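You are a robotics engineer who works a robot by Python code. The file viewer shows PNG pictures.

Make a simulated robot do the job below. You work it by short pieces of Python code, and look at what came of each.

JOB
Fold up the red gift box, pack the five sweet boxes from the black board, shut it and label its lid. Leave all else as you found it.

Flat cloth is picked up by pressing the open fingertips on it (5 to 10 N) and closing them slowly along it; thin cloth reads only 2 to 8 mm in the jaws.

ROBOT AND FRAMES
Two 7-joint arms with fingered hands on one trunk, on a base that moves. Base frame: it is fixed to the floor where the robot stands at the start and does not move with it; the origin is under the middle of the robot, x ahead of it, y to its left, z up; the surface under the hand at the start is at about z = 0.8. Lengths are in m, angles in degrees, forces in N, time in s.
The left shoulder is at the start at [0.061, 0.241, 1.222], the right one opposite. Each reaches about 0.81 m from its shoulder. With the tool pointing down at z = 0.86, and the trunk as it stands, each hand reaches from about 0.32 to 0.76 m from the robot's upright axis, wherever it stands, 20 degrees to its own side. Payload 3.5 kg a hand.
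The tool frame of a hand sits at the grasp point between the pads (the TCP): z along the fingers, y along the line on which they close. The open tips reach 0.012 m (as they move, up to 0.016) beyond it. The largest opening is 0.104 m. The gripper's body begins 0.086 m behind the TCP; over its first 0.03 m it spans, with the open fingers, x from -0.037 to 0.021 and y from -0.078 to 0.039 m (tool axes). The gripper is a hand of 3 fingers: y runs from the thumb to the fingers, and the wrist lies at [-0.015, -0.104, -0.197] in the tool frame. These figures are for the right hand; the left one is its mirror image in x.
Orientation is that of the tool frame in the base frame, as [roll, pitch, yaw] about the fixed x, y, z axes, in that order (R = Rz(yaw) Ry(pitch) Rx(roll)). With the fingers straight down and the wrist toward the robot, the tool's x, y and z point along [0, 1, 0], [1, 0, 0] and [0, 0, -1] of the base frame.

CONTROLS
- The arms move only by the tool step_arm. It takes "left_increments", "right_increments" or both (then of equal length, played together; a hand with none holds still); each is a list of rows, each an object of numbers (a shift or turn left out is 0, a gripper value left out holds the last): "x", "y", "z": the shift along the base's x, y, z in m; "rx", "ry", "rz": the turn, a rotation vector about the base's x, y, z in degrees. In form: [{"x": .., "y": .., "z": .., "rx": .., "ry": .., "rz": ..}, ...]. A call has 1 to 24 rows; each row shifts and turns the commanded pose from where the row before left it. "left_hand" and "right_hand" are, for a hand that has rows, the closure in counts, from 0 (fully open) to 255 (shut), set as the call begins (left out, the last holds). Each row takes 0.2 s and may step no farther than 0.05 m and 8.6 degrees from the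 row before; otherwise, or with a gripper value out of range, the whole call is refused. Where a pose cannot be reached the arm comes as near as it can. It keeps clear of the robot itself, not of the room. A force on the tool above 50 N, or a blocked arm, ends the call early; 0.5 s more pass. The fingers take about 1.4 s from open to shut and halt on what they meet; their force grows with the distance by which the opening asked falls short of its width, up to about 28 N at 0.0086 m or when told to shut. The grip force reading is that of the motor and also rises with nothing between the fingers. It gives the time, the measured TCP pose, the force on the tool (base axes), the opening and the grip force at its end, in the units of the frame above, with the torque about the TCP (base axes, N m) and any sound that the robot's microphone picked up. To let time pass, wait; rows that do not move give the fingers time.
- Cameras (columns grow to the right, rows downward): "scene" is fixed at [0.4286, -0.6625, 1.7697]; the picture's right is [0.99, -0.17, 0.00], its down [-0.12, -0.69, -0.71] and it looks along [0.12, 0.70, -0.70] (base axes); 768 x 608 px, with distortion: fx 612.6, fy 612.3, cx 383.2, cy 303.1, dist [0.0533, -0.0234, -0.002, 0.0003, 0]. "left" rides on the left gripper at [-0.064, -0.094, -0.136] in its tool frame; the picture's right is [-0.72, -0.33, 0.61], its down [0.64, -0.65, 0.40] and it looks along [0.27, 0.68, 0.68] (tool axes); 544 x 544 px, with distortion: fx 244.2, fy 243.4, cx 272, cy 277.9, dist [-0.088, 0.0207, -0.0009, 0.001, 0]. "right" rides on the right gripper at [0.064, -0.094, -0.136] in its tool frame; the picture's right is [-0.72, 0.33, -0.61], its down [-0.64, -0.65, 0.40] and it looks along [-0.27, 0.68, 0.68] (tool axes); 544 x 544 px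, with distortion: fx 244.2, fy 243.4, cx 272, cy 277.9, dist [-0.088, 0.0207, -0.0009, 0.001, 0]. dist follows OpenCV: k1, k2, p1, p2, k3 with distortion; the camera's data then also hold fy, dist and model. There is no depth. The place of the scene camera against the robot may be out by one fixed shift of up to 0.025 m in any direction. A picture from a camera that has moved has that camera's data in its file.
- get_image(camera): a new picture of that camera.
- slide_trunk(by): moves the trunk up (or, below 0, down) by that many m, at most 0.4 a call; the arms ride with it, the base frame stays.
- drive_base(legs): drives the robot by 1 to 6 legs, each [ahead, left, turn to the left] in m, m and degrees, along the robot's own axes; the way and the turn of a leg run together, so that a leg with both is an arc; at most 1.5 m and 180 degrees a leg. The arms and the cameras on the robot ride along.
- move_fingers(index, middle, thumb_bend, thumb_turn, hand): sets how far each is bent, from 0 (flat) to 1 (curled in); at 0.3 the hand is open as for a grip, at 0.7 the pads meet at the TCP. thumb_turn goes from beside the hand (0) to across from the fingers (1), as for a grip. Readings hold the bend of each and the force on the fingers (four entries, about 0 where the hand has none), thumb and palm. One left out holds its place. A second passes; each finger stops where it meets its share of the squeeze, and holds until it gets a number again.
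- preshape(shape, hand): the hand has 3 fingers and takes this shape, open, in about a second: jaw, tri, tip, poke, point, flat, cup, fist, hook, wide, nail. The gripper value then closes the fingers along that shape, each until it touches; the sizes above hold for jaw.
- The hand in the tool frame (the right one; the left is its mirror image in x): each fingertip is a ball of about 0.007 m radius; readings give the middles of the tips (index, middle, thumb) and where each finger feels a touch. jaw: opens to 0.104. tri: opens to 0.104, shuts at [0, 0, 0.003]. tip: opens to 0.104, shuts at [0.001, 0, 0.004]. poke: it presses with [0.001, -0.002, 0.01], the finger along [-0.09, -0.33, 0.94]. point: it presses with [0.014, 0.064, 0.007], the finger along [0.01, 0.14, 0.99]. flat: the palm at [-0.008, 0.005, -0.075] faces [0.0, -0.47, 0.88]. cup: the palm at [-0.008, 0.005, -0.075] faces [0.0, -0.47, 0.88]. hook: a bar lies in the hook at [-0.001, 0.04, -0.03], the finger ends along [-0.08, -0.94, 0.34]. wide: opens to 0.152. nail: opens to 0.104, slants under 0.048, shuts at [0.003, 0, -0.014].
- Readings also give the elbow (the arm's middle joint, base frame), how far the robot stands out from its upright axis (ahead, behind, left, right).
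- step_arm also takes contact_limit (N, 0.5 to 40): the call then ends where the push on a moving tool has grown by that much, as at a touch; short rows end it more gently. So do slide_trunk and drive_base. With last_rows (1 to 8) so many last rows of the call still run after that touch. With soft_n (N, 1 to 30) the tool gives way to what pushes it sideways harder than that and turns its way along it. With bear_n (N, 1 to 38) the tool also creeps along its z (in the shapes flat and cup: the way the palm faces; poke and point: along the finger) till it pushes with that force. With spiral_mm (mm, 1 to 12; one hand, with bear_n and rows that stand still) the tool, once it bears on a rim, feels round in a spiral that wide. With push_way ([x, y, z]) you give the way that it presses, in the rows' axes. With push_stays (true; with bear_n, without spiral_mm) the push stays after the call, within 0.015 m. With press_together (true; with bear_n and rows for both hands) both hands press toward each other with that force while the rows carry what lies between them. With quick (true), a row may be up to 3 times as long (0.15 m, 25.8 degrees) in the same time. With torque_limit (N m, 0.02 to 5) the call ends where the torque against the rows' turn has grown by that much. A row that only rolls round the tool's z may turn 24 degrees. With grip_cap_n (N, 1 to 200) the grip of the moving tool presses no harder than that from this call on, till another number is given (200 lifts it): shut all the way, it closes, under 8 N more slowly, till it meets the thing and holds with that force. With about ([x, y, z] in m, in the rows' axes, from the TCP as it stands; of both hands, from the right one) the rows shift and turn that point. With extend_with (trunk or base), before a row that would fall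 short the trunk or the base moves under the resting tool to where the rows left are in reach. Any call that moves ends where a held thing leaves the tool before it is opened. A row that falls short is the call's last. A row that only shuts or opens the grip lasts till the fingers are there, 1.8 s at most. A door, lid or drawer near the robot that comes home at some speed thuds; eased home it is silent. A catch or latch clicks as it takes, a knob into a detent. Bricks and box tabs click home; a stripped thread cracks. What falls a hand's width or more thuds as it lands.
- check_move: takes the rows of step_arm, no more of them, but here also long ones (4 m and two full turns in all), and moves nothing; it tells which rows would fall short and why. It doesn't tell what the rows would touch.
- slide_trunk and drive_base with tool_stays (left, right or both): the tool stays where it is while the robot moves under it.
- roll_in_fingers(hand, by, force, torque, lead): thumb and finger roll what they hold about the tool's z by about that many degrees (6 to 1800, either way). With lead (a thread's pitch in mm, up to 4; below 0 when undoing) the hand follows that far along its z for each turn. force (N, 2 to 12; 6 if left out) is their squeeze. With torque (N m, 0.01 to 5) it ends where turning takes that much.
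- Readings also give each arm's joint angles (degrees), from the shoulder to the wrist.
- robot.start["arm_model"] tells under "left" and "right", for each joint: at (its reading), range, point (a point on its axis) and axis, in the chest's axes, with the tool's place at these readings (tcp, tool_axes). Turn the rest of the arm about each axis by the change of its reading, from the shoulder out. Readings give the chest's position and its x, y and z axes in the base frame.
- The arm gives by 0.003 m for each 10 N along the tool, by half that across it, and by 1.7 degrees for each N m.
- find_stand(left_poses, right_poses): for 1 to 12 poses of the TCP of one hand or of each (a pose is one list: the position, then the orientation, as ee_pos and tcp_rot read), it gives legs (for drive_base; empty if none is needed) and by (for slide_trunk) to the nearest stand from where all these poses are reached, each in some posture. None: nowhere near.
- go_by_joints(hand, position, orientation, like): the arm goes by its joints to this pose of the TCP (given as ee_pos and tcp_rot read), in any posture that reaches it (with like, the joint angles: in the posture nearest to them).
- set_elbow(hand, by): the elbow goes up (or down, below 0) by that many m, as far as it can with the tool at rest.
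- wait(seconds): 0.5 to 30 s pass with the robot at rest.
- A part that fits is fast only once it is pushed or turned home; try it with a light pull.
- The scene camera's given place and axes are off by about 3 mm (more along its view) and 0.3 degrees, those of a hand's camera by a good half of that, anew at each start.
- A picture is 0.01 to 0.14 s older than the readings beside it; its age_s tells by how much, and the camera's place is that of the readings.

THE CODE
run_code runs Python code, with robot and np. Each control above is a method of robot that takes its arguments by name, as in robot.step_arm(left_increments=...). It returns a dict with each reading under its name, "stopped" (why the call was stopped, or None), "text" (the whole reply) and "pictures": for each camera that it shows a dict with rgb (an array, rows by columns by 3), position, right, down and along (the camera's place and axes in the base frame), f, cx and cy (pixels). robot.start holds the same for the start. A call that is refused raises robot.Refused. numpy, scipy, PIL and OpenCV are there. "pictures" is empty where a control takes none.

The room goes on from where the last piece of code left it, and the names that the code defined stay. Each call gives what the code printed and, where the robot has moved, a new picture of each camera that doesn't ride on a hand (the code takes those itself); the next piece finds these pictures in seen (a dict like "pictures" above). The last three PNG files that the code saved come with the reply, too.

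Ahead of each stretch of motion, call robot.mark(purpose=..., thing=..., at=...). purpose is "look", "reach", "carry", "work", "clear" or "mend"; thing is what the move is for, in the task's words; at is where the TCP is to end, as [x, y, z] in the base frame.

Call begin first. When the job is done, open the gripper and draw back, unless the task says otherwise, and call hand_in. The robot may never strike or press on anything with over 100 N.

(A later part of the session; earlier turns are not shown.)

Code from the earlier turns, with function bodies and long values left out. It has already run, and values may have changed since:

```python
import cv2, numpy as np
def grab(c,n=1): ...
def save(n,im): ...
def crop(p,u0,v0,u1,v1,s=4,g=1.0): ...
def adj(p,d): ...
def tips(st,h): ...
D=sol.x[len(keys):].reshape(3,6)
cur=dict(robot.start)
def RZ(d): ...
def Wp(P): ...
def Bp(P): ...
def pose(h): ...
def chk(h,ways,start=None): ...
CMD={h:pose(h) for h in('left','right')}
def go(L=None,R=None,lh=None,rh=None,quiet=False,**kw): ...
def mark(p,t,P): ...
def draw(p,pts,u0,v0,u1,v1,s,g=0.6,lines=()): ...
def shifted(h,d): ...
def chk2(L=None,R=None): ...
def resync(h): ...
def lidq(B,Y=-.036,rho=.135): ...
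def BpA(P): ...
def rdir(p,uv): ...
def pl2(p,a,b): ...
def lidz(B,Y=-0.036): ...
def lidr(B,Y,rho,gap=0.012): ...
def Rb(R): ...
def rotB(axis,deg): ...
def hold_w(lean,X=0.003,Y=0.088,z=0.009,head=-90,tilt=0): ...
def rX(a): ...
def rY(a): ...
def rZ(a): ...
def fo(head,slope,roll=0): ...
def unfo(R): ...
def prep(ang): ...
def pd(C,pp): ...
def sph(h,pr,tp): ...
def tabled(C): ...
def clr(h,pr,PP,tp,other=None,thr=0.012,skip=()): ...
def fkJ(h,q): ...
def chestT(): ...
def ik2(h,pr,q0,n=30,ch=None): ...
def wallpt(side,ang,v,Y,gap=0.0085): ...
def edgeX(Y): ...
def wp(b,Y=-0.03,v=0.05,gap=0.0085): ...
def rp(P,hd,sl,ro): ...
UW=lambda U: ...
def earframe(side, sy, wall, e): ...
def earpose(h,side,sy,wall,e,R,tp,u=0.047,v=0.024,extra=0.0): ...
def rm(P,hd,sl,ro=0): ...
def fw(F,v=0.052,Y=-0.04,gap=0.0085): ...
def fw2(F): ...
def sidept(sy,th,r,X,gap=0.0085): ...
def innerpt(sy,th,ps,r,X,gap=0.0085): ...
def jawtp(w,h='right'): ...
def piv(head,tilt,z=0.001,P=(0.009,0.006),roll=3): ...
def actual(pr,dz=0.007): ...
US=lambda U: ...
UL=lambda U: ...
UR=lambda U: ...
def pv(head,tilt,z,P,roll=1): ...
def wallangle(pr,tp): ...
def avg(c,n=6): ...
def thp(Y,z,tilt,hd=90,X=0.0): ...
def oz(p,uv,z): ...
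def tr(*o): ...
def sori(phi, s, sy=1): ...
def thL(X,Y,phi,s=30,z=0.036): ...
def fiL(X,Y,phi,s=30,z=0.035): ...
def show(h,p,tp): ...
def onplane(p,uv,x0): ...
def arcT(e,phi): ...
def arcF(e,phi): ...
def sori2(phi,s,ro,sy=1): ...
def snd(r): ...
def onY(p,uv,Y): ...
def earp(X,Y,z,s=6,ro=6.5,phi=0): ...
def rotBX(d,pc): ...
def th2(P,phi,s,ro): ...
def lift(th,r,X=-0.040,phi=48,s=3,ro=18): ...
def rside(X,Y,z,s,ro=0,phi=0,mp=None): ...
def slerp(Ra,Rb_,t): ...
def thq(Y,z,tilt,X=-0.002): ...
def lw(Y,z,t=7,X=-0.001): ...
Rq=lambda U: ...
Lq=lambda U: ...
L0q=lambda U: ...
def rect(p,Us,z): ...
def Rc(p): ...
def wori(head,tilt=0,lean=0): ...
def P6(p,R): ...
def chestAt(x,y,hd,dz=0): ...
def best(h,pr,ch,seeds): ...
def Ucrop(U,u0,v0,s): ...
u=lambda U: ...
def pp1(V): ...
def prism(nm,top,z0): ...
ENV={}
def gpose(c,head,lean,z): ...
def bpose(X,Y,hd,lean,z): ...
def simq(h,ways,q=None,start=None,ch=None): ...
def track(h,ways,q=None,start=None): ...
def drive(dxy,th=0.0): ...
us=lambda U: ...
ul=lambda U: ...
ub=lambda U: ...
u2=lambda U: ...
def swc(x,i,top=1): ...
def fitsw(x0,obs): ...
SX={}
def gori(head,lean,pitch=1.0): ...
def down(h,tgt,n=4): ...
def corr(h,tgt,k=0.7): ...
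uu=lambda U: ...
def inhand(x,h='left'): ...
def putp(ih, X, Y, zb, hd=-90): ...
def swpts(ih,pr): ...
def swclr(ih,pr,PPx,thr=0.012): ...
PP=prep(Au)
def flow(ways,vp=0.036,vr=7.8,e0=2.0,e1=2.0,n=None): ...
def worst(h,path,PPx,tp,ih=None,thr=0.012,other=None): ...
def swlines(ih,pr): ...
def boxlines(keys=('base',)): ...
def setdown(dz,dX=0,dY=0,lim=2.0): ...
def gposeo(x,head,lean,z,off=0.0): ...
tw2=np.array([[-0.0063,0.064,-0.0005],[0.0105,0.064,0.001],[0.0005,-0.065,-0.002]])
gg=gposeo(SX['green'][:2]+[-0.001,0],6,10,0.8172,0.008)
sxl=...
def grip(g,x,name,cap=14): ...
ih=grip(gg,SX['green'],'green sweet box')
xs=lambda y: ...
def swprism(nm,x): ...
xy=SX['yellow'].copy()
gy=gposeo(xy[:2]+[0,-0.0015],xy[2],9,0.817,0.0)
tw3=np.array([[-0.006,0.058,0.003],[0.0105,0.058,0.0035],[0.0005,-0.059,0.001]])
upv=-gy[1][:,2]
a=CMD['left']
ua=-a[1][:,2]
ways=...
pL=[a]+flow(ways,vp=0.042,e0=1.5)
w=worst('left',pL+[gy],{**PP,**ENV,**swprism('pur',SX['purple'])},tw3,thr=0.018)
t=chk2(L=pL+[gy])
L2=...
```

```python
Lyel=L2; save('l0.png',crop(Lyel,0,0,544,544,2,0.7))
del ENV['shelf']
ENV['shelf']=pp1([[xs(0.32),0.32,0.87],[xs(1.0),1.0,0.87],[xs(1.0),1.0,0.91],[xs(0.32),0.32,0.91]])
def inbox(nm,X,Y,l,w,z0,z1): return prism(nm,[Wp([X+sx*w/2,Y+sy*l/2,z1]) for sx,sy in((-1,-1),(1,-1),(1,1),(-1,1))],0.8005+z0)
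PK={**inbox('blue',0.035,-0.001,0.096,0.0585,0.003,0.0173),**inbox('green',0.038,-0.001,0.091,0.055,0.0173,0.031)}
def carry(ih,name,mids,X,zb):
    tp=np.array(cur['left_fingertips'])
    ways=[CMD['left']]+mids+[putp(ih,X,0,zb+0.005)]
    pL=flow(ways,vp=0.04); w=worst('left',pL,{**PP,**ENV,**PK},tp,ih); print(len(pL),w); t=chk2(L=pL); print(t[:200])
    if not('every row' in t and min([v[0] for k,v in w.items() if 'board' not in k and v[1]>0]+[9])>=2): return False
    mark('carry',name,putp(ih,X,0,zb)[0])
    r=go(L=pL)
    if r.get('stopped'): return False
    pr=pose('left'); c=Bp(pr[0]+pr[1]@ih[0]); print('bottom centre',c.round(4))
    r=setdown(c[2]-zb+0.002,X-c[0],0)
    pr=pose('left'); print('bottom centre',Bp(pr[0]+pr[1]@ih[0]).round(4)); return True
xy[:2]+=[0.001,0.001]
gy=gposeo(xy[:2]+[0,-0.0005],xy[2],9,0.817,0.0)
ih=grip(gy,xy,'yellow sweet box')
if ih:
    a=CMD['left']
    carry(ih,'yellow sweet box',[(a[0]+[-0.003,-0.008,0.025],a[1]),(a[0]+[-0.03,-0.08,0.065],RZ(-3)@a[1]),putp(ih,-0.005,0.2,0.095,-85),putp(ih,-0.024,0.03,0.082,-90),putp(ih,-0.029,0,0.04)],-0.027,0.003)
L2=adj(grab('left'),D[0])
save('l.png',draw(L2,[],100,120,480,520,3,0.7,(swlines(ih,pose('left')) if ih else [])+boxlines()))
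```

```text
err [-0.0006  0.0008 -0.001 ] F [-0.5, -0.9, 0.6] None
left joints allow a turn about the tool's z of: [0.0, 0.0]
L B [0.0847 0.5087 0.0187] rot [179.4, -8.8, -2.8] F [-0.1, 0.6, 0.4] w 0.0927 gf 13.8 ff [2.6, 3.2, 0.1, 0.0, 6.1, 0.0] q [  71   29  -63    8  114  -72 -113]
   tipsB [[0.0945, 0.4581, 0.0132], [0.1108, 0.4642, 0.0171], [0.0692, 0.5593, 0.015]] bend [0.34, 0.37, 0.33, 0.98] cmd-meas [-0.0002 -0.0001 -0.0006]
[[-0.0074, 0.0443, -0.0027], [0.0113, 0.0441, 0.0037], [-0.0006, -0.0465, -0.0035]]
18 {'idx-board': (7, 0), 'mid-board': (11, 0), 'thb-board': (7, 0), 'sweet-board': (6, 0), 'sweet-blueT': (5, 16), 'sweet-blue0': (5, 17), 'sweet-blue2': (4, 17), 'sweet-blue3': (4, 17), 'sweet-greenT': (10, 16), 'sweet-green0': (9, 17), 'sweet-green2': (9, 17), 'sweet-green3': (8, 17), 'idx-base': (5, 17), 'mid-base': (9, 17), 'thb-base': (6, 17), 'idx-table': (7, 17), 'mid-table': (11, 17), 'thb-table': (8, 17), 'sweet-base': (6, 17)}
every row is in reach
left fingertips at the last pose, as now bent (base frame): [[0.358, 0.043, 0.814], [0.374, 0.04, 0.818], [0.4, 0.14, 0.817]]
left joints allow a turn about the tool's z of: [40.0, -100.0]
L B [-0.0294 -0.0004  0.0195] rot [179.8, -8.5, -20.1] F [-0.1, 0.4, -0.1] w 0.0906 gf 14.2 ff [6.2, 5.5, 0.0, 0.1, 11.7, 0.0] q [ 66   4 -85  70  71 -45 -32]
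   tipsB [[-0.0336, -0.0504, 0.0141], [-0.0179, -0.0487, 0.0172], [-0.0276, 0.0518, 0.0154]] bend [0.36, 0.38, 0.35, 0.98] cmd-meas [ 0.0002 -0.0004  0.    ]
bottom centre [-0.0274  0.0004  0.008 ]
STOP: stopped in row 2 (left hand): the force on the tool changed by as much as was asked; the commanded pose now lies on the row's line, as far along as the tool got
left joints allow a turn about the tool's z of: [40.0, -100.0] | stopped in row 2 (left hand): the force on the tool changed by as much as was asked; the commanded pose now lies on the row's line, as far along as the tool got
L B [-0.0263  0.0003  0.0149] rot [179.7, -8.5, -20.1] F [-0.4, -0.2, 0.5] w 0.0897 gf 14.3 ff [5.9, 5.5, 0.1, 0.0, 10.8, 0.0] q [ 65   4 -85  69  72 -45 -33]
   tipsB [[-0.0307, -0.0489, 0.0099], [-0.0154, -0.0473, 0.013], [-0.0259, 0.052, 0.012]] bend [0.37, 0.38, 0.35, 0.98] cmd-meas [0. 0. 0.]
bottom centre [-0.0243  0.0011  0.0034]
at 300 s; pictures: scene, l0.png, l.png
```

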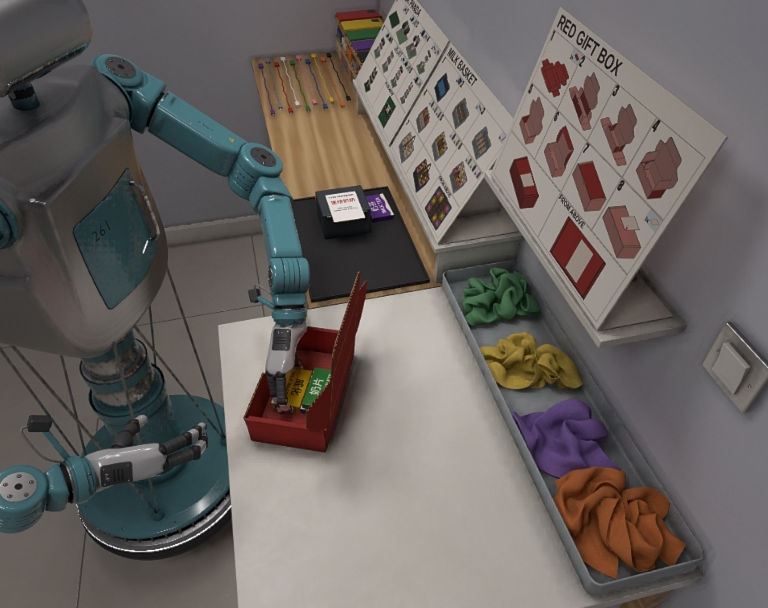

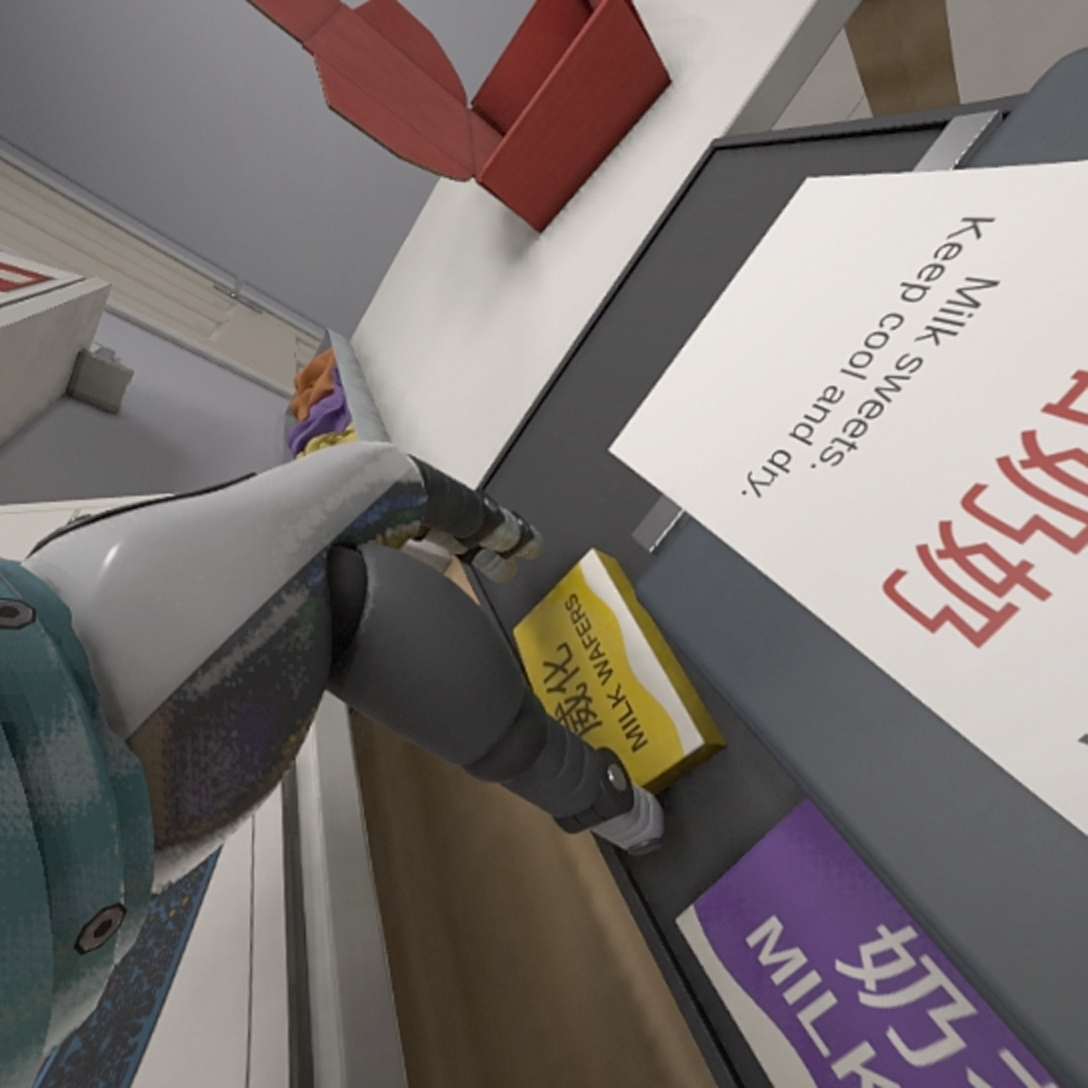

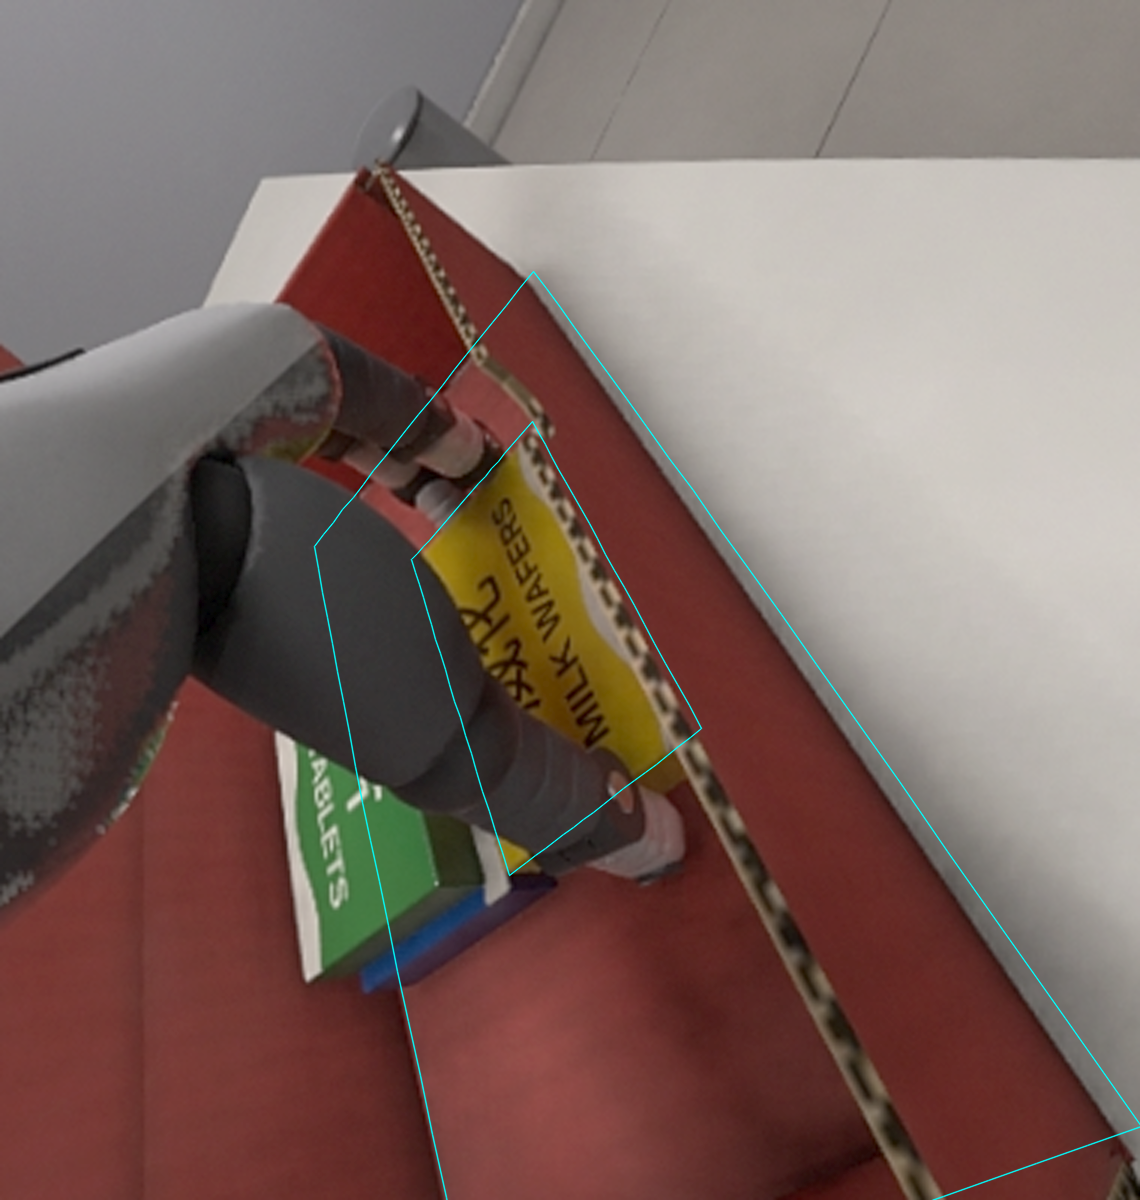

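```python
Sx=adj(grab('scene',8),D[2]); save('s.png',crop(Sx,310,180,410,245,12,0.7))
Rx=adj(grab('right',4),D[1]); save('r.png',crop(Rx,10,270,160,390,7,0.7))
```

```text
at 300 s; pictures: s.png, r.png
```

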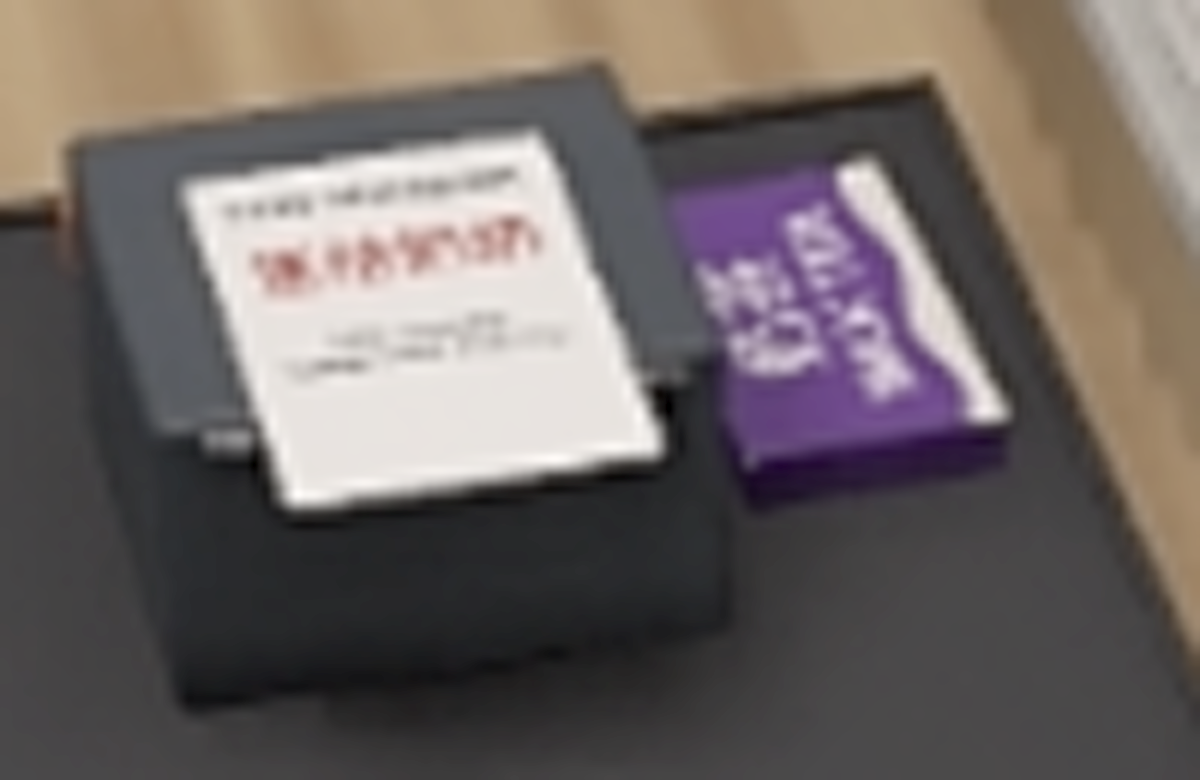

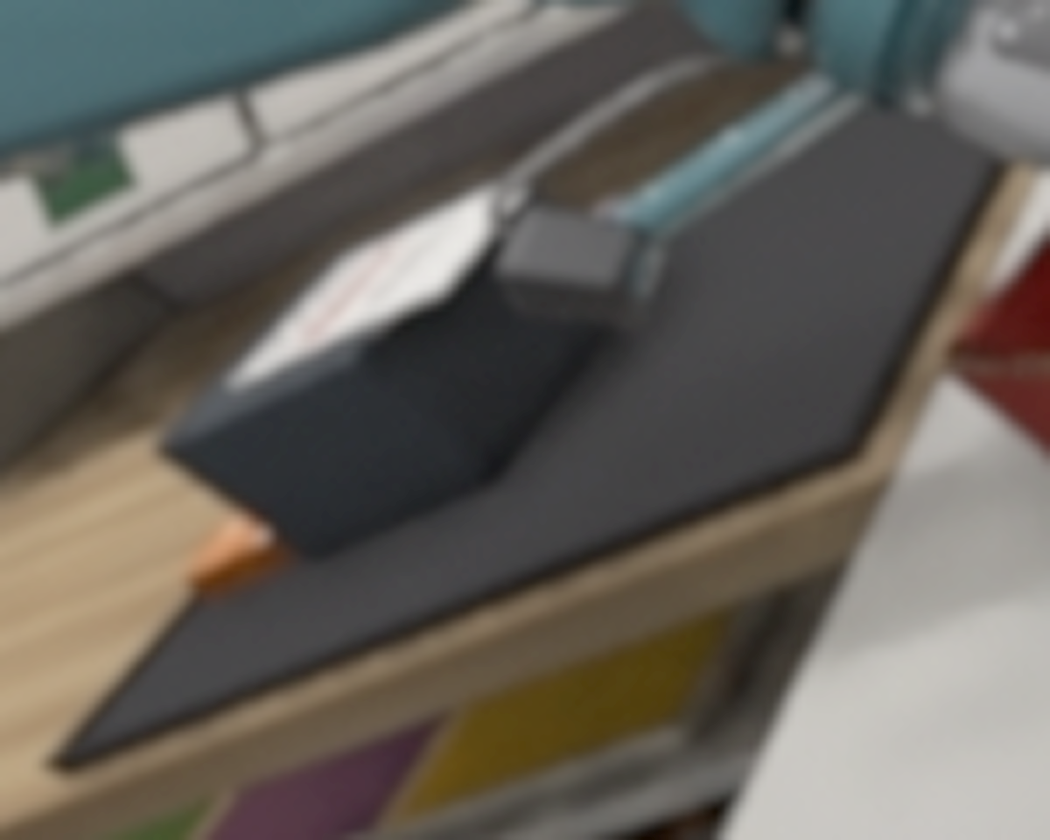

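```python
us=lambda U:Ucrop(U,310,180,12); ur=lambda U:Ucrop(U,10,270,7)
SX['purple']=fitsw([0.647,0.651,6.3,0.0575,0.097,0.8235,0.8084],[(Sx,0,1,us((746,463))),(Sx,1,1,us((1013,421))),(Sx,2,1,us((871,153))),(Sx,1,0,us((1005,468))),(Sx,0,0,us((750,510))),(Lyel,1,1,u2((675,920)))])
print('pt on near edge',oz(Lyel,u2((808,797)),0.823).round(4))
print('orange',oz(Rx,ur((188,578)),0.823).round(4),oz(Rx,ur((274,536)),0.823).round(4),oz(Rx,ur((203,597)),0.8084).round(4),oz(Sx,us((58,205)),0.823).round(4))
print('disp',[oz(Sx,us(U),0.8825).round(4) for U in((160,435),(718,350),(600,62),(68,142))],[oz(Lyel,u2(U),0.8825).round(4) for U in((636,590),(820,800),(1000,1005))])
xp=SX['purple'].copy(); xp[2]-=90; xp[3],xp[4]=xp[4],xp[3]
for lean,off in((5,0),(7,-0.003),(9,-0.004)):
    g=gposeo(xp,xp[2],lean,0.8175,off); print(lean,off,clr('left',g,{k:v for k,v in ENV.items() if k!='board'},tw2,thr=0.03)); print(chk('left',[shifted('left',[0,0,0.1]),(g[0]+[0,-0.1,0.1],g[1]),g],CMD['left'])[:150])
```

```text
[0.6467 0.6521 7.4309 0.0598 0.1021 0.822  0.8082] [0.2 0.8 0.1 0.7 0.3 0.2]
pt on near edge [0.6294 0.5997 0.823 ]
orange [0.4968 0.7146 0.823 ] [0.5039 0.6674 0.823 ] [0.5029 0.732  0.8084] [0.4877 0.7166 0.823 ]
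disp [array([0.4965, 0.5459, 0.8825]), array([0.6113, 0.5551, 0.8825]), array([0.603 , 0.6622, 0.8825]), array([0.4884, 0.6518, 0.8825])] [array([0.6133, 0.5606, 0.8825]), array([0.6098, 0.6106, 0.8825]), array([0.6081, 0.6358, 0.8825])]
5 0 {'idxP-dispT': 19, 'idx-dispT': 29, 'thbP-dispT': 22, 'palm-dispT': 24, 'idxP-disp1': 19, 'idx-disp1': 23, 'thbP-disp1': 22, 'palm-disp1': 24, 'thbP-disp2': 22, 'palm-shelf': 26}
left hand would fall short: row 3 (row 3: the arm is stretched; short by 0.004 m and 0.0 degrees; the last pose is in reach with the trunk moved by -0
7 -0.003 {'idxP-dispT': 19, 'thbP-dispT': 22, 'palm-dispT': 23, 'idxP-disp1': 19, 'idx-disp1': 25, 'thbP-disp1': 22, 'palm-disp1': 23, 'thbP-disp2': 22, 'palm-shelf': 26}
every row is in reach
left fingertips at the last pose, as now bent (base frame): [[0.65, 0.603, 0.816], [0.666, 0.606, 0.819], [0.642, 0.704, 0.817]]
9 -0.004 {'idxP-dispT': 18, 'thbP-dispT': 20, 'palm-dispT': 21, 'idxP-disp1': 18, 'idx-disp1': 24, 'thbP-disp1': 20, 'palm-disp1': 21, 'thbP-disp2': 20, 'palm-disp2': 28, 'palm-shelf': 29}
every row is in reach
left fingertips at the last pose, as now bent (base frame): [[0.651, 0.604, 0.816], [0.667, 0.607, 0.819], [0.643, 0.704, 0.817]
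at 300 s; pictures: scene
```

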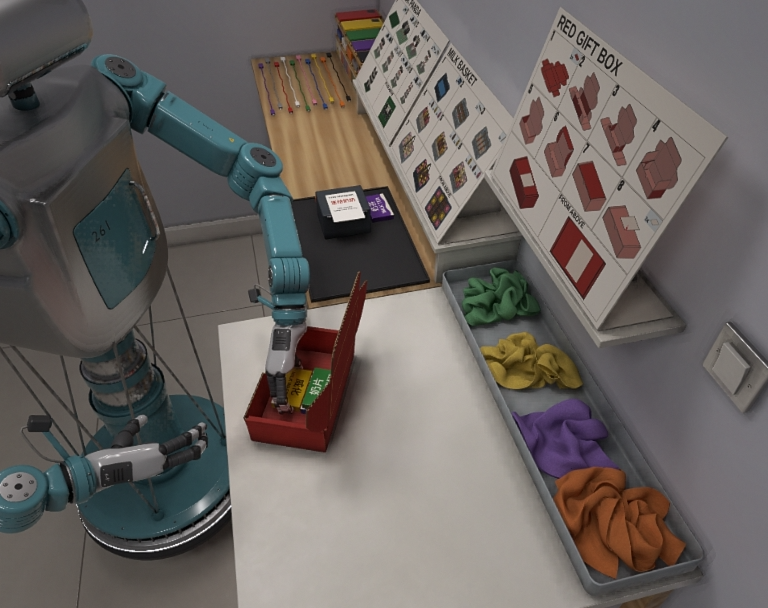

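```python
gp=gposeo(xp,xp[2],9,0.8172,-0.002)
PK.update(inbox('yellow',-0.0243,0.001,0.0905,0.0556,0.003,0.0185))
upv=-gp[1][:,2]; a=CMD['left']; ua=-a[1][:,2]
ways=[a,(a[0]+[0,0,0.05],a[1]),bpose(-0.02,0.03,-89,9,0.098),bpose(0.0,0.19,-83,9,0.11),(np.array([0.61,0.46,0.92]),gori(-88,9)),(np.array([0.648,0.60,0.905]),gp[1]),(gp[0]+[0,-0.008,0.055],gp[1]),(gp[0]+[0,0,0.022],gp[1])]
pL=[a]+flow(ways,vp=0.044,e0=1.5); w=worst('left',pL+[gp],{**PP,**ENV,**swprism('pur',SX['purple'])},tw2,thr=0.018); print(len(pL),w); t=chk2(L=pL+[gp]); print(t)
if len(pL)<=23 and 'every row' in t and min(v[0] for k,v in w.items() if 'board' not in k)>3:
    mark('reach','purple sweet box',gp[0])
    r=go(L=pL,lh=56)
    L2=adj(grab('left'),D[0]); Lpur=L2
    save('l.png',draw(L2,tips(cur,'left'),0,0,544,544,2,0.7,sxl(SX['purple'])))
```

```text
20 {'idx-base': (5, 0), 'mid-base': (6, 0), 'thb-base': (6, 0), 'idx-table': (7, 0), 'mid-table': (8, 0), 'thb-table': (8, 0), 'idx-purT': (5, 20), 'mid-purT': (5, 20), 'thb-purT': (5, 20), 'idx-pur0': (5, 20), 'mid-pur0': (5, 20), 'thb-pur2': (5, 20), 'idxP-dispT': (16, 20), 'idxP-disp1': (16, 20), 'idx-board': (4, 20), 'mid-board': (5, 20), 'thb-board': (4, 20), 'mid-pur1': (15, 20), 'idx-pur3': (17, 20)}
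every row is in reach
left fingertips at the last pose, as now bent (base frame): [[0.649, 0.603, 0.815], [0.665, 0.606, 0.819], [0.641, 0.704, 0.816]]
left joints allow a turn about the tool's z of: [10.0, -40.0]
L B [0.0236 0.6183 0.041 ] rot [179.0, -9.0, 7.4] F [0.4, 0.0, -0.5] w 0.1174 gf 0.1 ff [0.0, 0.0, 0.1, 0.0, 0.0, 0.2] q [  60   55  -59   38  118  -67 -101]
   tipsB [[0.0486, 0.5574, 0.0431], [0.0638, 0.5651, 0.0435], [-0.0078, 0.6768, 0.0427]] bend [0.27, 0.26, 0.08, 0.97] cmd-meas [0.0009 0.0005 0.0005]
at 306 s; pictures: scene, l.png
```

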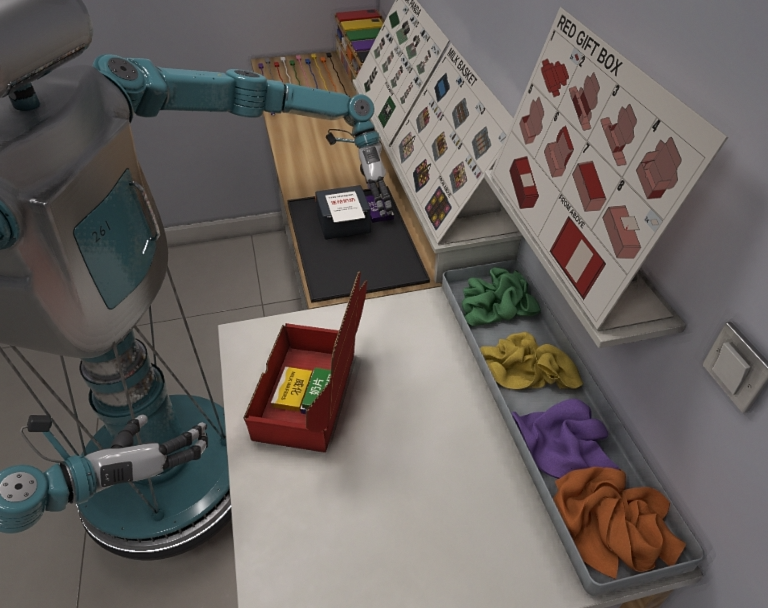

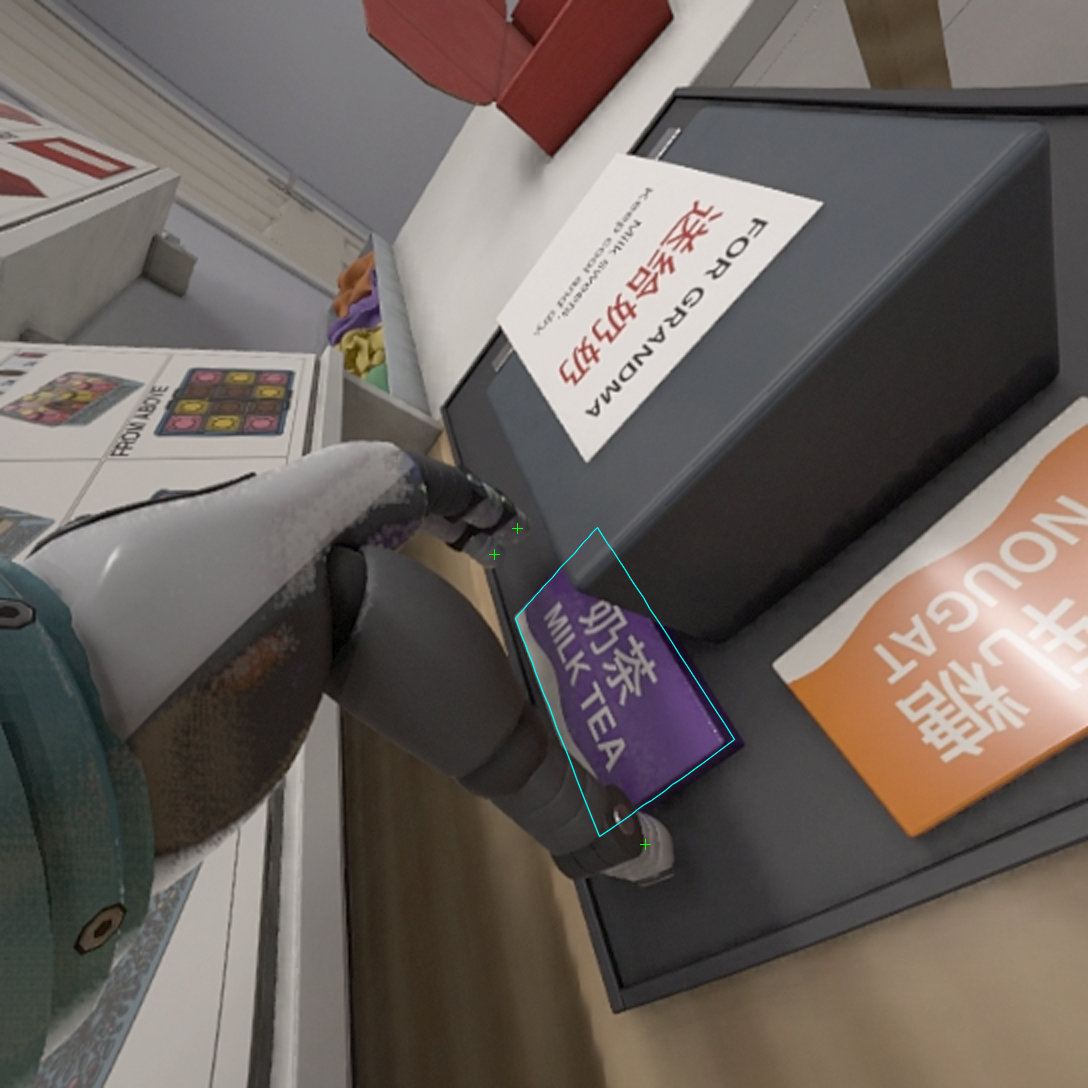

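```python
xp[0]+=0.001
ih=grip(gp,xp,'purple sweet box')
if ih:
    a=CMD['left']; ok=carry(ih,'purple sweet box',[(a[0]+[0.004,-0.004,0.03],a[1]),(a[0]+[0.008,-0.05,0.075],a[1]),(np.array([0.62,0.46,0.915]),gori(-89,9)),putp(ih,-0.005,0.2,0.097,-85),putp(ih,-0.022,0.03,0.085,-90),putp(ih,-0.026,0,0.05)],-0.0245,0.0185)
L2=adj(grab('left'),D[0])
save('l.png',draw(L2,[],100,120,480,520,3,0.7,(swlines(ih,pose('left')) if ih else [])+boxlines()))
```

```text
err [-0.0007 -0.001   0.0002] F [-0.7, -0.6, -0.2] None
left joints allow a turn about the tool's z of: [0.0, -40.0]
L B [0.0239 0.6202 0.0211] rot [179.2, -9.1, 7.5] F [0.4, 1.2, 1.0] w 0.0947 gf 14.4 ff [6.0, 3.4, 0.0, 0.0, 10.8, 0.0] q [  60   50  -58   29  118  -68 -106]
   tipsB [[0.0458, 0.5678, 0.0169], [0.0596, 0.576, 0.0194], [-0.0022, 0.6707, 0.0188]] bend [0.32, 0.33, 0.34, 0.97] cmd-meas [ 0.0006 -0.0008 -0.0012]
[[-0.0072, 0.0487, -0.0018], [0.0108, 0.0493, 0.0034], [0.0, -0.0505, -0.0033]]
at 308 s; pictures: scene, l.png
```

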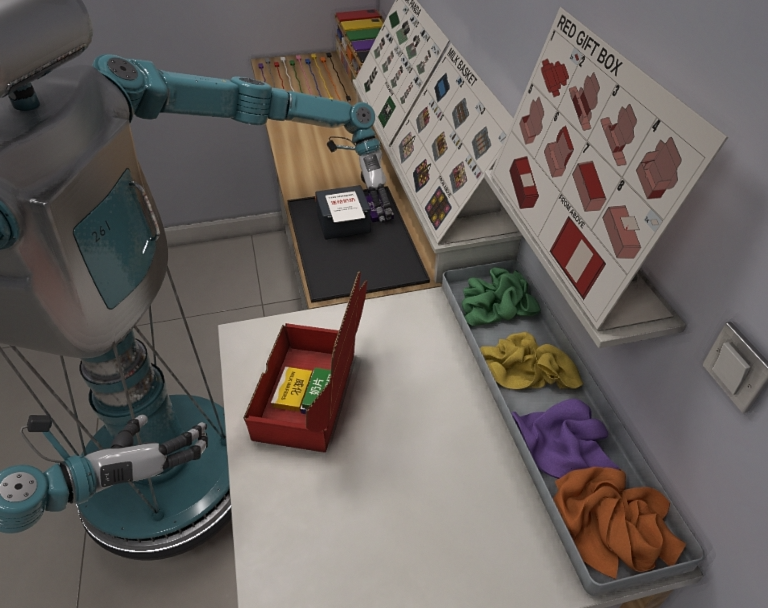

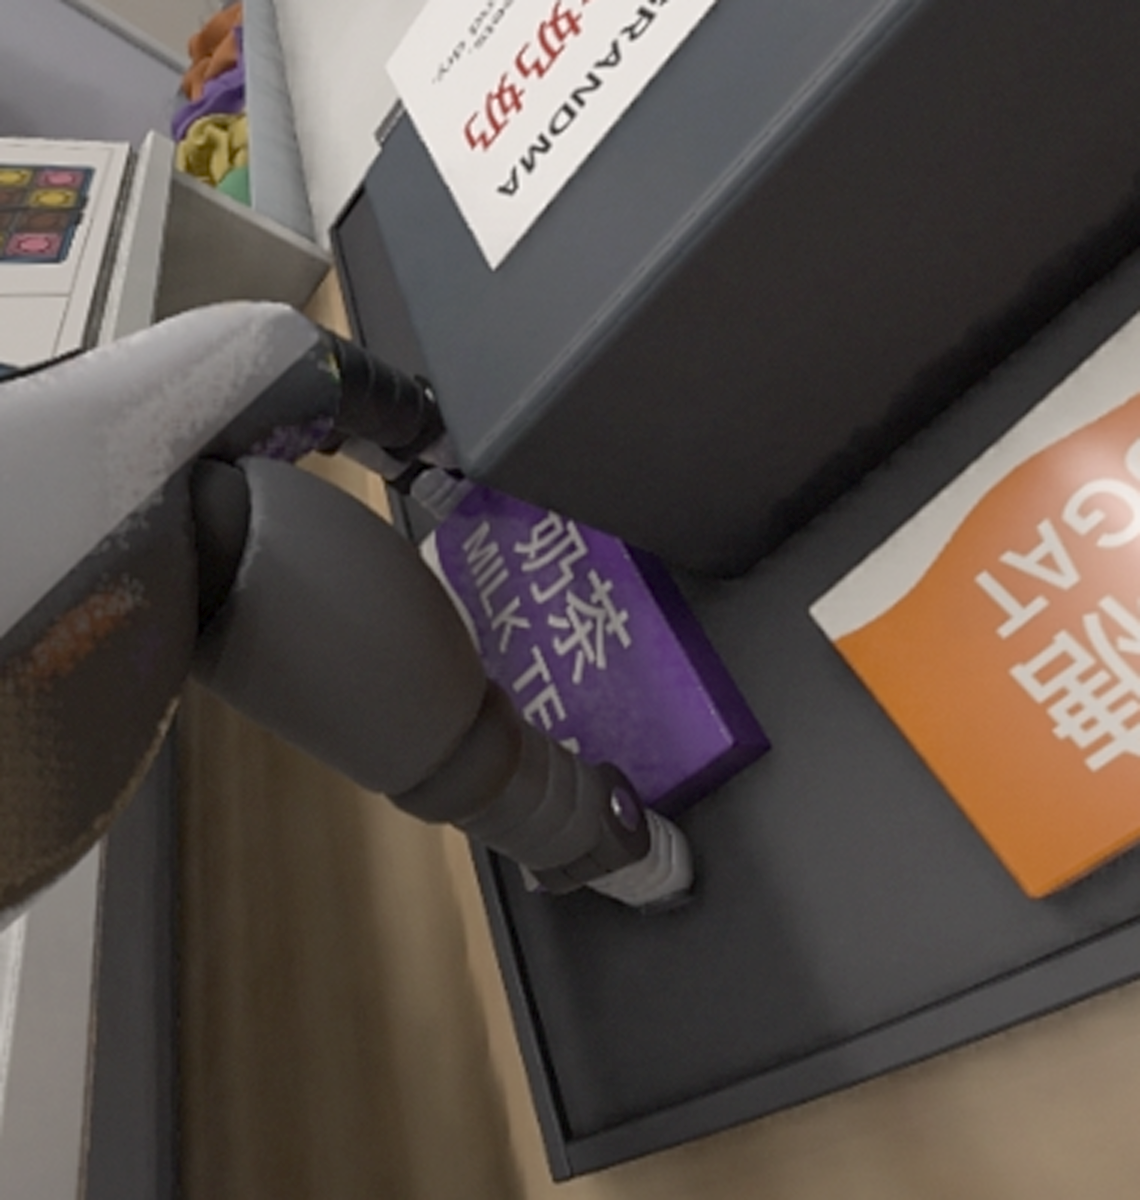

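```python
Lpur2=L2; xp[3]=0.099
ih=inhand(xp); ih[0][1]=-0.0005; ih[0][2]+=0.0007; print(ih[0])
a=CMD['left']; ok=carry(ih,'purple sweet box',[(a[0]+[0.004,-0.004,0.03],a[1]),(a[0]+[0.008,-0.05,0.075],a[1]),(np.array([0.62,0.46,0.915]),gori(-89,9)),putp(ih,-0.005,0.2,0.097,-85),putp(ih,-0.022,0.03,0.085,-90),putp(ih,-0.026,0,0.05)],-0.0255,0.0185)
L2=adj(grab('left'),D[0])
save('l.png',draw(L2,[],100,120,480,520,3,0.7,(swlines(ih,pose('left')) if ih else [])+boxlines()))
u3=lambda U:Ucrop(U,100,120,3)
SX['orange']=fitsw([0.548,0.697,4,0.096,0.057,0.823,0.8084],[(Lpur,1,1,u2((772,665))),(Lpur,2,1,u2((912,836))),(Lpur2,1,1,u3((808,609))),(Lpur2,2,1,u3((1032,897))),(Rx,3,1,ur((188,578))),(Rx,0,1,ur((274,536)))])
print(oz(Lpur,u2((1086,398)),SX['orange'][5]).round(4),oz(Lpur,u2((1086,720)),SX['orange'][5]).round(4),[swc(SX['orange'],i).round(4) for i in range(4)])
```

```text
[-0.00186633 -0.0005      0.01378625]
21 {'idx-board': (10, 0), 'thb-board': (10, 0), 'sweet-board': (6, 0), 'sweet-dispT': (11, 4), 'sweet-disp1': (11, 4), 'sweet-greenT': (6, 19), 'sweet-green0': (6, 19), 'sweet-green2': (7, 19), 'sweet-green3': (5, 20), 'idx-yellowT': (12, 20), 'thb-yellowT': (11, 20), 'idx-yellow0': (12, 20), 'thb-yellow2': (11, 20), 'sweet-blueT': (5, 20), 'sweet-blue0': (5, 20), 'sweet-blue2': (6, 20), 'sweet-blue3': (5, 20), 'sweet-yellowT': (4, 20), 'sweet-yellow0': (6, 20), 'sweet-yellow1': (4, 20), 'sweet-yellow2': (5, 20), 'sweet-yellow3': (5, 20)}
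every row is in reach
left fingertips at the last pose, as now bent (base frame): [[0.359, 0.039, 0.834], [0.375, 0.034, 0.836], [0.403, 0.142, 0.835]]
left joints allow a turn about the tool's z of: [50.0, -110.0]
L B [-0.025  -0.0001  0.0359] rot [179.1, -9.2, -20.2] F [-0.3, -0.2, 0.3] w 0.0947 gf 14.2 ff [8.5, 5.4, 0.0, 0.0, 14.1, 0.0] q [ 67   5 -84  72  71 -46 -31]
   tipsB [[-0.0297, -0.0554, 0.0318], [-0.0132, -0.055, 0.0348], [-0.0247, 0.0558, 0.0334]] bend [0.33, 0.34, 0.35, 0.97] cmd-meas [-0.0009  0.0001  0.0015]
bottom centre [-0.0246  0.0002  0.022 ]
left joints allow a turn about the tool's z of: [50.0, -100.0]
L B [-0.0257 -0.0003  0.0321] rot [179.0, -9.3, -20.2] F [-0.4, 0.2, 1.8] w 0.0947 gf 13.9 ff [8.7, 5.1, 0.0, 0.0, 14.2, 0.1] q [ 66   5 -84  72  71 -46 -31]
   tipsB [[-0.0305, -0.0555, 0.0281], [-0.014, -0.0552, 0.0311], [-0.0255, 0.0556, 0.0295]] bend [0.33, 0.34, 0.35, 0.97] cmd-meas [-0.001   0.0003 -0.0002]
bottom centre [-0.0254  0.      0.0182]
[0.545  0.7042 8.7299 0.0834 0.0503 0.821  0.8084] [0.2 0.5 0.1 0.4 0.4 0.2]
[0.4946 0.6723 0.821 ] [0.5414 0.728  0.821 ] [array([0.5076, 0.673 , 0.821 ]), array([0.5901, 0.6856, 0.821 ]), array([0.5824, 0.7354, 0.821 ]), array([0.5   , 0.7227, 0.821 ])]
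at 314 s; pictures: scene, l.png
```

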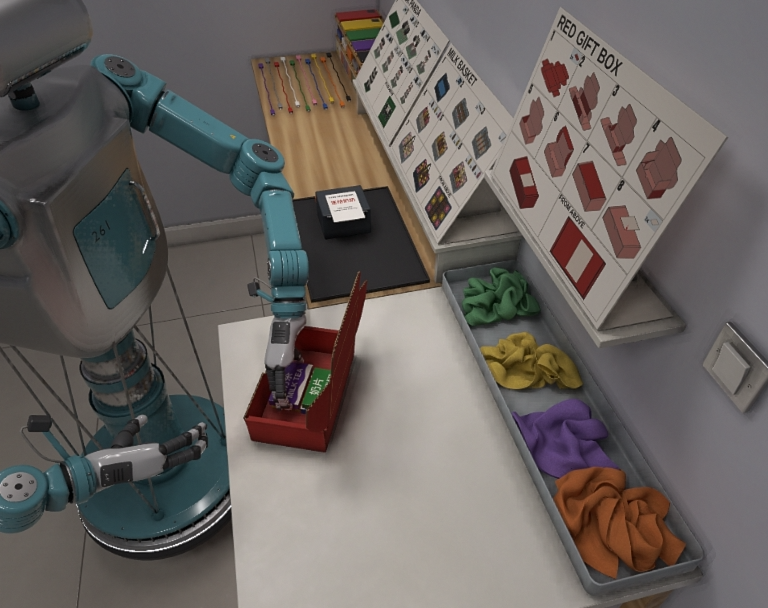

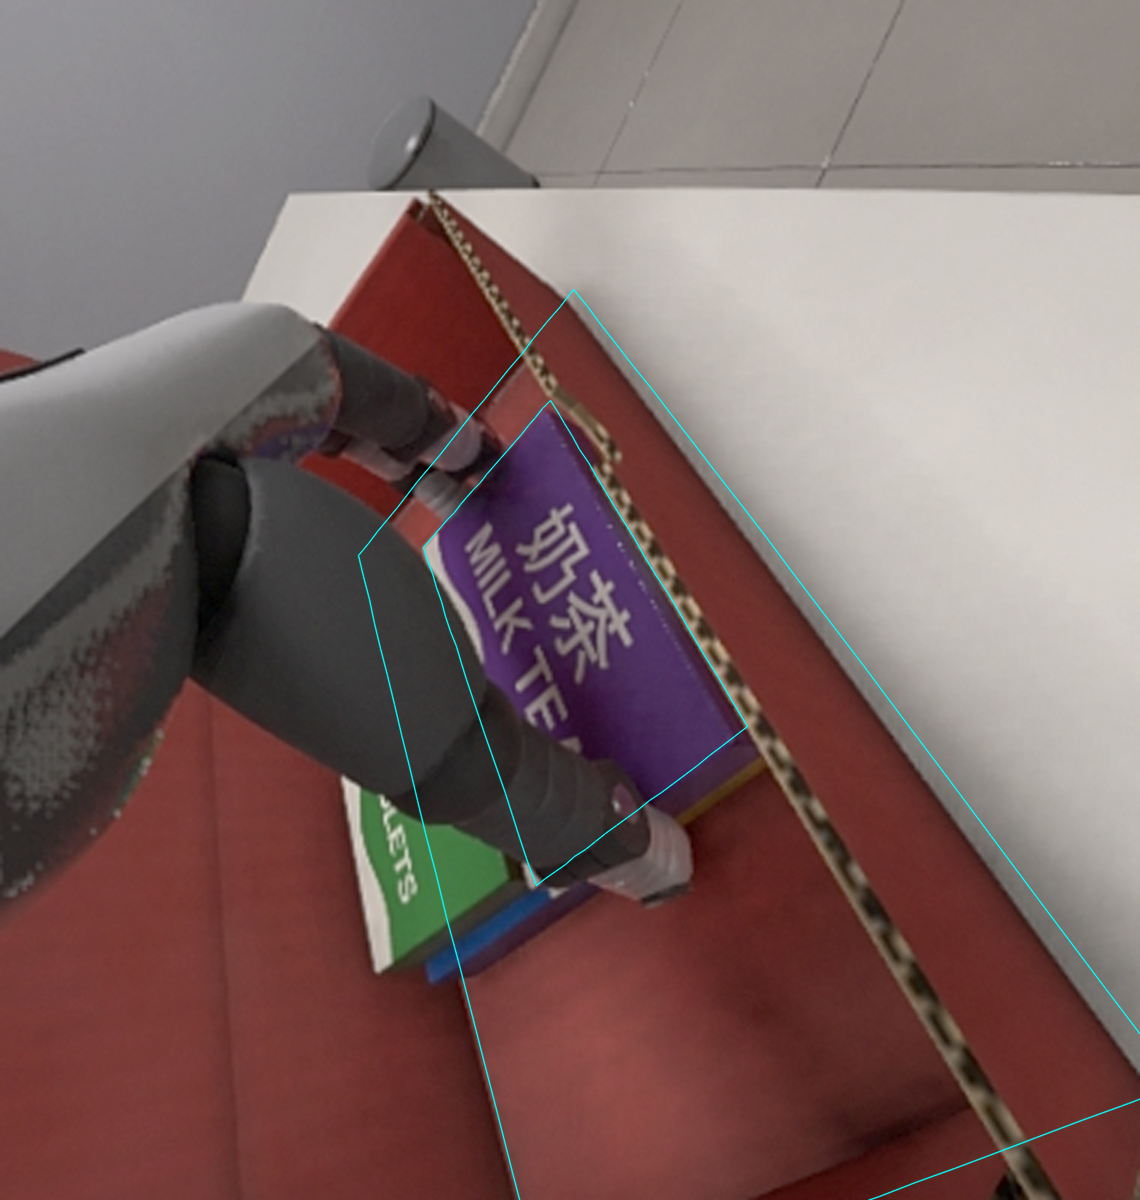

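```python
PK.update(inbox('purple',-0.0254,0.0,0.099,0.059,0.0185,0.033))
SX['orange']=np.array([0.5385,0.7035,8.3,0.097,0.051,0.822,0.8084])
go_=gposeo(SX['orange'],8.3,2,0.817,-0.002)
a=CMD['left']
ways=[a,(a[0]+[0,0,0.04],a[1]),bpose(-0.025,0.03,-88,9,0.098),bpose(-0.03,0.20,-60,7,0.12),(np.array([0.52,0.52,0.93]),gori(-25,4)),(np.array([0.537,0.685,0.915]),gori(5,2)),(go_[0]+[0,0.004,0.06],go_[1]),(go_[0]+[0,0,0.026],go_[1])]
pL=[a]+flow(ways,vp=0.046,vr=8.2,e0=1.5); w=worst('left',pL+[go_],{**PP,**ENV,**swprism('or',SX['orange'])},tw2,thr=0.018); print(len(pL),w); t=chk2(L=pL); print(t)
if len(pL)<=24 and 'every row' in t and min(v[0] for k,v in w.items() if 'board' not in k)>3:
    mark('reach','orange sweet box',go_[0])
    r=go(L=pL,lh=56)
    L2=adj(grab('left'),D[0]); Lor=L2
    save('l.png',draw(L2,tips(cur,'left'),100,120,480,520,3,0.7,sxl(SX['orange'])))
```

```text
21 {'idx-board': (5, 21), 'mid-board': (4, 21), 'thb-board': (4, 21), 'idx-orT': (7, 21), 'mid-orT': (8, 21), 'thb-orT': (8, 21), 'idx-or0': (17, 21), 'idx-or1': (7, 21), 'mid-or1': (8, 21), 'mid-or2': (13, 21), 'thb-or3': (8, 21)}
every row is in reach
left fingertips at the last pose, as now bent (base frame): [[0.594, 0.707, 0.843], [0.591, 0.723, 0.844], [0.483, 0.696, 0.843]]
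left joints allow a turn about the tool's z of: [20.0, -140.0]
L B [-0.095   0.6273  0.0441] rot [179.1, -1.9, 98.3] F [-0.2, 0.2, -0.6] w 0.1204 gf 0.2 ff [0.0, 0.1, 0.0, 0.1, 0.0, 0.0] q [ 43  88 -73 108  29 -43  83]
   tipsB [[-0.0347, 0.6539, 0.0464], [-0.0412, 0.6687, 0.0454], [-0.1527, 0.5954, 0.0466]] bend [0.27, 0.26, 0.05, 0.98] cmd-meas [-0.0001  0.0027  0.0014]
at 319 s; pictures: scene, l.png
```

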